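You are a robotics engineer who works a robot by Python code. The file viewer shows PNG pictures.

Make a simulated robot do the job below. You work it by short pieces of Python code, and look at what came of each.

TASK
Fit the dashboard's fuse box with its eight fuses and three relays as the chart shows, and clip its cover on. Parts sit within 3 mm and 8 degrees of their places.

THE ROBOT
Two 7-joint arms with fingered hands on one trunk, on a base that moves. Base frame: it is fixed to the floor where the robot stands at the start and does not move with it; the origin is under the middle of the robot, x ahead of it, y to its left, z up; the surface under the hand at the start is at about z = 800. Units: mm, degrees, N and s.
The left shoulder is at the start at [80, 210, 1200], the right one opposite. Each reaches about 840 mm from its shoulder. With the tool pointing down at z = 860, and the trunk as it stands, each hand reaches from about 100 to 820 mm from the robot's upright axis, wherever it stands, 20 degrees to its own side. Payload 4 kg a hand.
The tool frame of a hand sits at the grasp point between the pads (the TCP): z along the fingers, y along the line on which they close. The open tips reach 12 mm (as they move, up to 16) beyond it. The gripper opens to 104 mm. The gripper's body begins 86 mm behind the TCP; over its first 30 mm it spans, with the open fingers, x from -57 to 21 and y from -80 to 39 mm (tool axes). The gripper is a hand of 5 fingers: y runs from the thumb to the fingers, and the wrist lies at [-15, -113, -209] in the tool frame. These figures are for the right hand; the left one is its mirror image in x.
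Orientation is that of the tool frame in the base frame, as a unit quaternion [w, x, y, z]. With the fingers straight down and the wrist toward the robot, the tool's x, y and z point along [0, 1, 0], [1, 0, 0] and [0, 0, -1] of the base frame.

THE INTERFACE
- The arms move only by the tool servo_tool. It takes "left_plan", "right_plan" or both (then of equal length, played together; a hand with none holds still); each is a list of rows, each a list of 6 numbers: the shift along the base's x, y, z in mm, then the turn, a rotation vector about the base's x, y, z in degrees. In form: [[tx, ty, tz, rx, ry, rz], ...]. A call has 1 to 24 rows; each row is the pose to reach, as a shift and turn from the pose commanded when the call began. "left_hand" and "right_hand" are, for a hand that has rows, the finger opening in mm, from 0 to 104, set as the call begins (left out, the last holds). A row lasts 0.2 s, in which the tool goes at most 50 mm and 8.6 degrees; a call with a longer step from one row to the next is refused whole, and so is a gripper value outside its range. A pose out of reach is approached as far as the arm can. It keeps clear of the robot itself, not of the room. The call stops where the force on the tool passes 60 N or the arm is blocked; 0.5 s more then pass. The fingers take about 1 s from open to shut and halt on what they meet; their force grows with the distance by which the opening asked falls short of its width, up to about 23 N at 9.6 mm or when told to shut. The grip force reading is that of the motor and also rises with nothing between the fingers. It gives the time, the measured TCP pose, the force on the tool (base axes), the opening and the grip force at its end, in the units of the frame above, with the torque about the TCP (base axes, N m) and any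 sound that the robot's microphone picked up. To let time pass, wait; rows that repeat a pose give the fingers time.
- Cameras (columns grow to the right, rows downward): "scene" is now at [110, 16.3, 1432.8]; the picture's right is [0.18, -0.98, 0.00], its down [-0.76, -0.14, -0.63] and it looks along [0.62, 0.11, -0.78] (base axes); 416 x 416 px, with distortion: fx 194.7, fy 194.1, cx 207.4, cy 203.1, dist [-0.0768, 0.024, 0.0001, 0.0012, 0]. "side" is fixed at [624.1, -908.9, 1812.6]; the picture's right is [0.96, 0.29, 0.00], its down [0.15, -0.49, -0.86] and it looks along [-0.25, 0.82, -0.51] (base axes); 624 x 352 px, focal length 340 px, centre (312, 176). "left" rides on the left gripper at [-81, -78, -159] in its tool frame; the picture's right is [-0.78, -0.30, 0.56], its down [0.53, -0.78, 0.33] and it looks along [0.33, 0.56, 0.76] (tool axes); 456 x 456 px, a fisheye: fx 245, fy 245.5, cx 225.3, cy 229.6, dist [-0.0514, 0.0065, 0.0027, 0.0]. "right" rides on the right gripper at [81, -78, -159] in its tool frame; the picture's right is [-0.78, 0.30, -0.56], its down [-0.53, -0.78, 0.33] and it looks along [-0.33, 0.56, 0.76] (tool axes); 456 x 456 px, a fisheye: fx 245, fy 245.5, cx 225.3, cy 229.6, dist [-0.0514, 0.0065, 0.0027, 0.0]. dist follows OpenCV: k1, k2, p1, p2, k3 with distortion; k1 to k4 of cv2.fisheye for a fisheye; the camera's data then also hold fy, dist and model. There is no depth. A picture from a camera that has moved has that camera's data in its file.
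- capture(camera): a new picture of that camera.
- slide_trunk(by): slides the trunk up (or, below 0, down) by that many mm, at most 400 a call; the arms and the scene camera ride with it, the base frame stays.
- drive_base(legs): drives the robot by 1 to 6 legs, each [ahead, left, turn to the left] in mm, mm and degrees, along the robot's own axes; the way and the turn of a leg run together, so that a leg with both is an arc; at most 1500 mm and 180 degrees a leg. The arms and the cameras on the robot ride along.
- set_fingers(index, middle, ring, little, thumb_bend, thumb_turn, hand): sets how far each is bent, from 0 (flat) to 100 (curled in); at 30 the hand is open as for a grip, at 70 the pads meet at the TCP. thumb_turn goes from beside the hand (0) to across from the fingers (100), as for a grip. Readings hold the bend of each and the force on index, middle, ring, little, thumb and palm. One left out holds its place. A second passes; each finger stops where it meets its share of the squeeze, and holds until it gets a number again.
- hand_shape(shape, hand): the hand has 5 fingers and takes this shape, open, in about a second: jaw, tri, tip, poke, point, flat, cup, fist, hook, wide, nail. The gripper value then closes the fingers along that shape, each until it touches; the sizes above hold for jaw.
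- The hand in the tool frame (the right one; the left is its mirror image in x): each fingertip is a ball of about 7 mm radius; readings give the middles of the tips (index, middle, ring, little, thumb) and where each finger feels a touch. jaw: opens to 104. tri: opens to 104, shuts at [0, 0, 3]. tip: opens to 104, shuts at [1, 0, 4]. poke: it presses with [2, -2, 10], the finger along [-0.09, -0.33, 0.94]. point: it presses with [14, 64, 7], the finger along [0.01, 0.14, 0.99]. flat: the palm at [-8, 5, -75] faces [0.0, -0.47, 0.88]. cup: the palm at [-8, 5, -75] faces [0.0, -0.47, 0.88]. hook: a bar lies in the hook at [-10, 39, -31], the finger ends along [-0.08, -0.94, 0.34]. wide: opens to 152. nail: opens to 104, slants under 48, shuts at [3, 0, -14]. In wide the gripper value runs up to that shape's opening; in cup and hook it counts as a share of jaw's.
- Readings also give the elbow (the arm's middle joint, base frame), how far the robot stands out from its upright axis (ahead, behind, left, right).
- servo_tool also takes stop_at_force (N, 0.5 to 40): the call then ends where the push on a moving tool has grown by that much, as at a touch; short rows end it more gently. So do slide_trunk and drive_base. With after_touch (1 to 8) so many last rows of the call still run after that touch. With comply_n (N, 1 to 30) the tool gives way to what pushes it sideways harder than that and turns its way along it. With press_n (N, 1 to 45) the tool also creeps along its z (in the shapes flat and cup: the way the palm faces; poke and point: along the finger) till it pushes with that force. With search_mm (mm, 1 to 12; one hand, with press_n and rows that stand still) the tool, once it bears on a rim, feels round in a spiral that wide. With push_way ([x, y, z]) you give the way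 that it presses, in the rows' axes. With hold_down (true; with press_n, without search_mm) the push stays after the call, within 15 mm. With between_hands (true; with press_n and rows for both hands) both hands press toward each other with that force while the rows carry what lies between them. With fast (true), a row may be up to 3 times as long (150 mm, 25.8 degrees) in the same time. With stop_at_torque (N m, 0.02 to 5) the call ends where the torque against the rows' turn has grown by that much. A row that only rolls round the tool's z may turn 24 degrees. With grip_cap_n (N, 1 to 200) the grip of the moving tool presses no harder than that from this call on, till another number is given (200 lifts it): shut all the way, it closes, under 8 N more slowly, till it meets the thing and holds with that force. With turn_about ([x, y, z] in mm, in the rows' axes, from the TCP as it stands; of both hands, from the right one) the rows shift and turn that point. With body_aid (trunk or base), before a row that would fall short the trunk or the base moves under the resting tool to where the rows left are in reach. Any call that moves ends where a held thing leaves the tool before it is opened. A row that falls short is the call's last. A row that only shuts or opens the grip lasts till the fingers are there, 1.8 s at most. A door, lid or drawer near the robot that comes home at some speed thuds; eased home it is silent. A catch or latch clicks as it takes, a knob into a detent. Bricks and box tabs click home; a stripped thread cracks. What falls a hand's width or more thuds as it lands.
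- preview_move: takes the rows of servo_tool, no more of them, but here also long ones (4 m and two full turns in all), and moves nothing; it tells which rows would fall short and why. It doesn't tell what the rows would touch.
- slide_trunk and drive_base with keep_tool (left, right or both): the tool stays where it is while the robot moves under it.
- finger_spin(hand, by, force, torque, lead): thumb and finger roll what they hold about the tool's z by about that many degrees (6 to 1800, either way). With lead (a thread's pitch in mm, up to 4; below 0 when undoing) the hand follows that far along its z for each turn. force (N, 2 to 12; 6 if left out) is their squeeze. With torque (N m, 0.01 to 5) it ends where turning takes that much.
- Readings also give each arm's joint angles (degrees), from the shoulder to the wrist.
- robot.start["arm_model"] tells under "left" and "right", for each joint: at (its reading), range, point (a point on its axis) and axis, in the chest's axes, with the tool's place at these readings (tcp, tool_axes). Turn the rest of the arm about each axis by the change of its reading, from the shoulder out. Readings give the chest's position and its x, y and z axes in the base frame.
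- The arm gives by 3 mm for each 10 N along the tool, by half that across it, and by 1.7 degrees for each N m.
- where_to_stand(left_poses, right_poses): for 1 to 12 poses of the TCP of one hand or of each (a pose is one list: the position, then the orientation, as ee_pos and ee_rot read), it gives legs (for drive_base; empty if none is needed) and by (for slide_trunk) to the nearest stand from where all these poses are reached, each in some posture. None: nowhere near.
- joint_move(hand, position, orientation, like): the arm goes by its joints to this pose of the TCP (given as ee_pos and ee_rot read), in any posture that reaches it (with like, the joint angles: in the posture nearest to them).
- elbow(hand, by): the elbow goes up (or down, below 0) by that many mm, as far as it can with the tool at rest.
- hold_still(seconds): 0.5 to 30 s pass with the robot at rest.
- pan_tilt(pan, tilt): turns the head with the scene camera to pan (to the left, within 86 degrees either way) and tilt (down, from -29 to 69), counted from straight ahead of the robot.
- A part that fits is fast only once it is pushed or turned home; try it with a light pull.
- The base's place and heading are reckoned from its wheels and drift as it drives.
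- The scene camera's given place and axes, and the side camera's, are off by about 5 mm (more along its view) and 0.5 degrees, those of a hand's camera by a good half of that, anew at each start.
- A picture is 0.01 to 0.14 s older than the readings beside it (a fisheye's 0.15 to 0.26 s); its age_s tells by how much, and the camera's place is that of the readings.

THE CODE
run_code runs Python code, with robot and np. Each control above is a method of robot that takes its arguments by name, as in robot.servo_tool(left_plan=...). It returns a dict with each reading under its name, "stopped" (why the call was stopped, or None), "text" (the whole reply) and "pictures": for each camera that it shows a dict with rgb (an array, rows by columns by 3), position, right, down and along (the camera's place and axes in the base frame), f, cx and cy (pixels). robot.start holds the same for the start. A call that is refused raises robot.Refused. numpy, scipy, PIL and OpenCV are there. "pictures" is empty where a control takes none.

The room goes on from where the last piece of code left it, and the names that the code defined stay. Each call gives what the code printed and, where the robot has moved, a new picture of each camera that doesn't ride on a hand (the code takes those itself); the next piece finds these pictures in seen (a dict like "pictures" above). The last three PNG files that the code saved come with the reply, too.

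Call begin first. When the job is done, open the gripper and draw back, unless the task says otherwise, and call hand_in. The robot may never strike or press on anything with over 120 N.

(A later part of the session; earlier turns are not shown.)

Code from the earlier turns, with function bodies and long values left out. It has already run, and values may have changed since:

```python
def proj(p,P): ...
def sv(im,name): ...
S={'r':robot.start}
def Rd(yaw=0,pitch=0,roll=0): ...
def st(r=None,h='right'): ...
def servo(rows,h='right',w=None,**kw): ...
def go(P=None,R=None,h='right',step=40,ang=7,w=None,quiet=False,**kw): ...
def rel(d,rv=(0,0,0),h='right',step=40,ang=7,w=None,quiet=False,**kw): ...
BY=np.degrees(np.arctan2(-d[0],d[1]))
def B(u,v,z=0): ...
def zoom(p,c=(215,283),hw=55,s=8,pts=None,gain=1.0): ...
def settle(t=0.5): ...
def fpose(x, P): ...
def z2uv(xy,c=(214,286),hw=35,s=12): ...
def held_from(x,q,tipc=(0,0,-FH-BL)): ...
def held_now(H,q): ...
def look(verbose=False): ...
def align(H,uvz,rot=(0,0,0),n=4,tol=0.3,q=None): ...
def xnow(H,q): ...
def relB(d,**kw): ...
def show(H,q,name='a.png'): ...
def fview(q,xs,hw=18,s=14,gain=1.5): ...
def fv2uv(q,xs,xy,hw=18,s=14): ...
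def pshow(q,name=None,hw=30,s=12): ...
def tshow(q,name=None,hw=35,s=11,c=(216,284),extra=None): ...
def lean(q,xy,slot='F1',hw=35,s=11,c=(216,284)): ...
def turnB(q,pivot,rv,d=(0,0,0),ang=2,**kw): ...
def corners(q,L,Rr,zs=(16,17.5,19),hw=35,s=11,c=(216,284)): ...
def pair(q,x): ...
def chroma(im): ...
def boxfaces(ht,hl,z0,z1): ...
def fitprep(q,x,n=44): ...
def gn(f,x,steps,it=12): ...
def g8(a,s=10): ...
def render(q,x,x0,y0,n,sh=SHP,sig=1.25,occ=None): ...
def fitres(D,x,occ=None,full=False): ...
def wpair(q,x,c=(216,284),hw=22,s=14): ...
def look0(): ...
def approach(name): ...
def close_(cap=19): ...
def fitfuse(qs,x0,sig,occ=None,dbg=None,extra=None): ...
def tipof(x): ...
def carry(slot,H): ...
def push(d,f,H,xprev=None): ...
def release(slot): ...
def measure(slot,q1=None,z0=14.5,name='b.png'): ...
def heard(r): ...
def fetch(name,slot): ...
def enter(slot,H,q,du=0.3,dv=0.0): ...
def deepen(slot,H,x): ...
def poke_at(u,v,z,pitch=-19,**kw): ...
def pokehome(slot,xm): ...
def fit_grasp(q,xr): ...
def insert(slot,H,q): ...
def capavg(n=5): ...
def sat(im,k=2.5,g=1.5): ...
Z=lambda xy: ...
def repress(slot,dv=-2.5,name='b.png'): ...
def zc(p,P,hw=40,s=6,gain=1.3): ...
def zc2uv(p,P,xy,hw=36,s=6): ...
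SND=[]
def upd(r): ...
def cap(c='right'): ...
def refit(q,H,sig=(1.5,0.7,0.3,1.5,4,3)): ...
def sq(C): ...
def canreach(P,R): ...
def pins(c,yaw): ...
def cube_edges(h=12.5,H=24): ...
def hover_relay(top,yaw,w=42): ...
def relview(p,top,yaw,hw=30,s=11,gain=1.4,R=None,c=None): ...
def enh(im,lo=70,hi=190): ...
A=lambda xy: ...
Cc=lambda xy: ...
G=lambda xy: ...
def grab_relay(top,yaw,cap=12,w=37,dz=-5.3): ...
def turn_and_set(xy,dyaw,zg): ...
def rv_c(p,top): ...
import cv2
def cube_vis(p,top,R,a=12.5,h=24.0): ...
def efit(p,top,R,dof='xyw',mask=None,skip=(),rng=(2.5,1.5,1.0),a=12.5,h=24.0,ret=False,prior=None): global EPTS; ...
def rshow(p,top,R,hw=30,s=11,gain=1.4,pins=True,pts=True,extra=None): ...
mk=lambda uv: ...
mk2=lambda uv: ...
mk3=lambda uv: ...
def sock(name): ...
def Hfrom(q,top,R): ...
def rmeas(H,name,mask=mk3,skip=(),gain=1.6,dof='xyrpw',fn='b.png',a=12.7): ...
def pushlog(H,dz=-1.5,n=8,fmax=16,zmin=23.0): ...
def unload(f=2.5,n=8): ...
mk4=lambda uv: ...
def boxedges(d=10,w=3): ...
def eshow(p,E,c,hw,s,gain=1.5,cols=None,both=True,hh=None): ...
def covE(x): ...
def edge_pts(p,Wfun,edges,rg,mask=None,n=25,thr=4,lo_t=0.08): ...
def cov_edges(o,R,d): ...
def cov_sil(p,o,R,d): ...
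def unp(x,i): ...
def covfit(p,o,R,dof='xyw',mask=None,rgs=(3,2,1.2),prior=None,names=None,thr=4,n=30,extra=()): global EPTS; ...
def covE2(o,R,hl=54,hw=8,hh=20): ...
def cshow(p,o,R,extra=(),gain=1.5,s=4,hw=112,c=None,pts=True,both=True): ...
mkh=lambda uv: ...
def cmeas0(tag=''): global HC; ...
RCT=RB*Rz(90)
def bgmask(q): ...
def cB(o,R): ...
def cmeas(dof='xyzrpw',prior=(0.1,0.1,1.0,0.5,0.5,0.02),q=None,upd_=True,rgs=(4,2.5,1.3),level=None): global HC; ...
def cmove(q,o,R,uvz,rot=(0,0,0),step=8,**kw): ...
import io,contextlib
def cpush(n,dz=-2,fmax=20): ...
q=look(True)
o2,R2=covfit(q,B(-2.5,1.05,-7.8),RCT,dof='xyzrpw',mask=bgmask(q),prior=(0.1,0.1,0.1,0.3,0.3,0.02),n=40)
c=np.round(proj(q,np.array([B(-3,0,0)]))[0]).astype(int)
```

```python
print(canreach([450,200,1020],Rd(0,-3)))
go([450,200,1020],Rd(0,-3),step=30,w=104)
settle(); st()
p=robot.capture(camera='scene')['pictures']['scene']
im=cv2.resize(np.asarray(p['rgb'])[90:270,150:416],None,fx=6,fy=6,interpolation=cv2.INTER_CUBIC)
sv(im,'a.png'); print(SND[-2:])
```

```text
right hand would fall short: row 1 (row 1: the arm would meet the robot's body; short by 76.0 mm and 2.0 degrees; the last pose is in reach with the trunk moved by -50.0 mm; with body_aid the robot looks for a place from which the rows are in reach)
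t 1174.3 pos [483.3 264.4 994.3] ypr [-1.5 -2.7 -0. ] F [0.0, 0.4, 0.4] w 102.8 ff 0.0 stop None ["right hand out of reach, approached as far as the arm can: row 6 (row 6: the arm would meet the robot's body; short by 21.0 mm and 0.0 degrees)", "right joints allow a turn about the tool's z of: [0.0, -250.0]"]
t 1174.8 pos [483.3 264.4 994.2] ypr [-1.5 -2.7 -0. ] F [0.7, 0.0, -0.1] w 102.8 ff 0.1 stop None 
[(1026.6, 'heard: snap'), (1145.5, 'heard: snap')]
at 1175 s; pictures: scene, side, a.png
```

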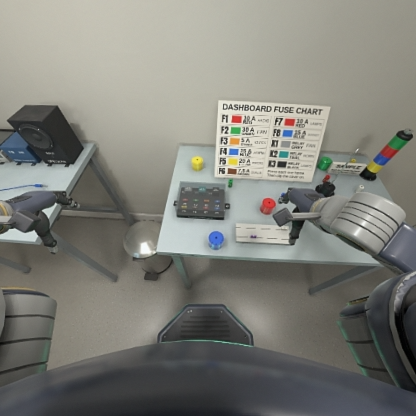

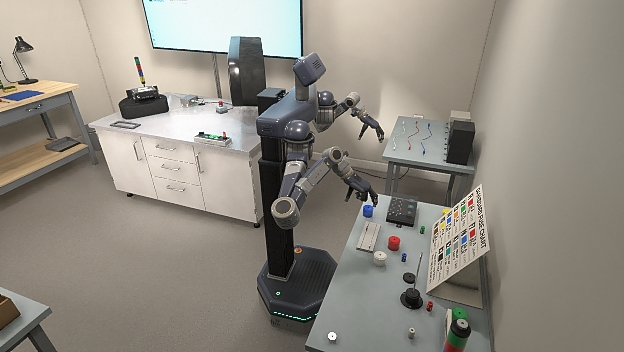

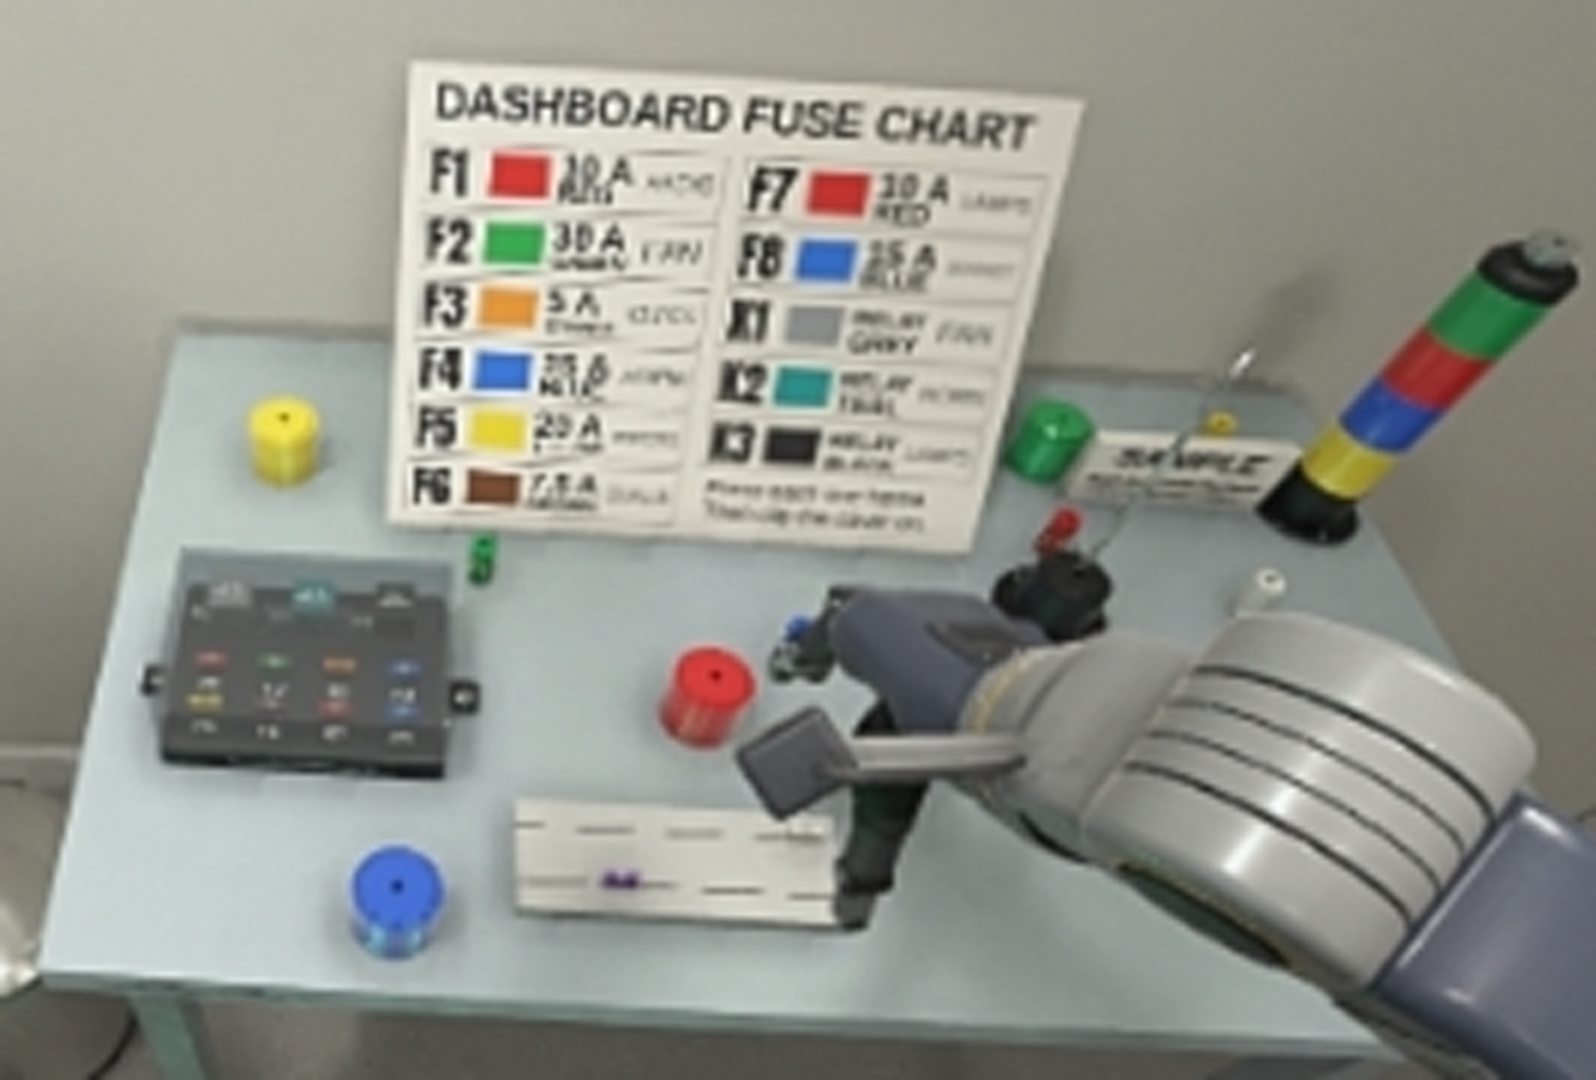

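Request:
hand_in()

```text
Handed in.
```

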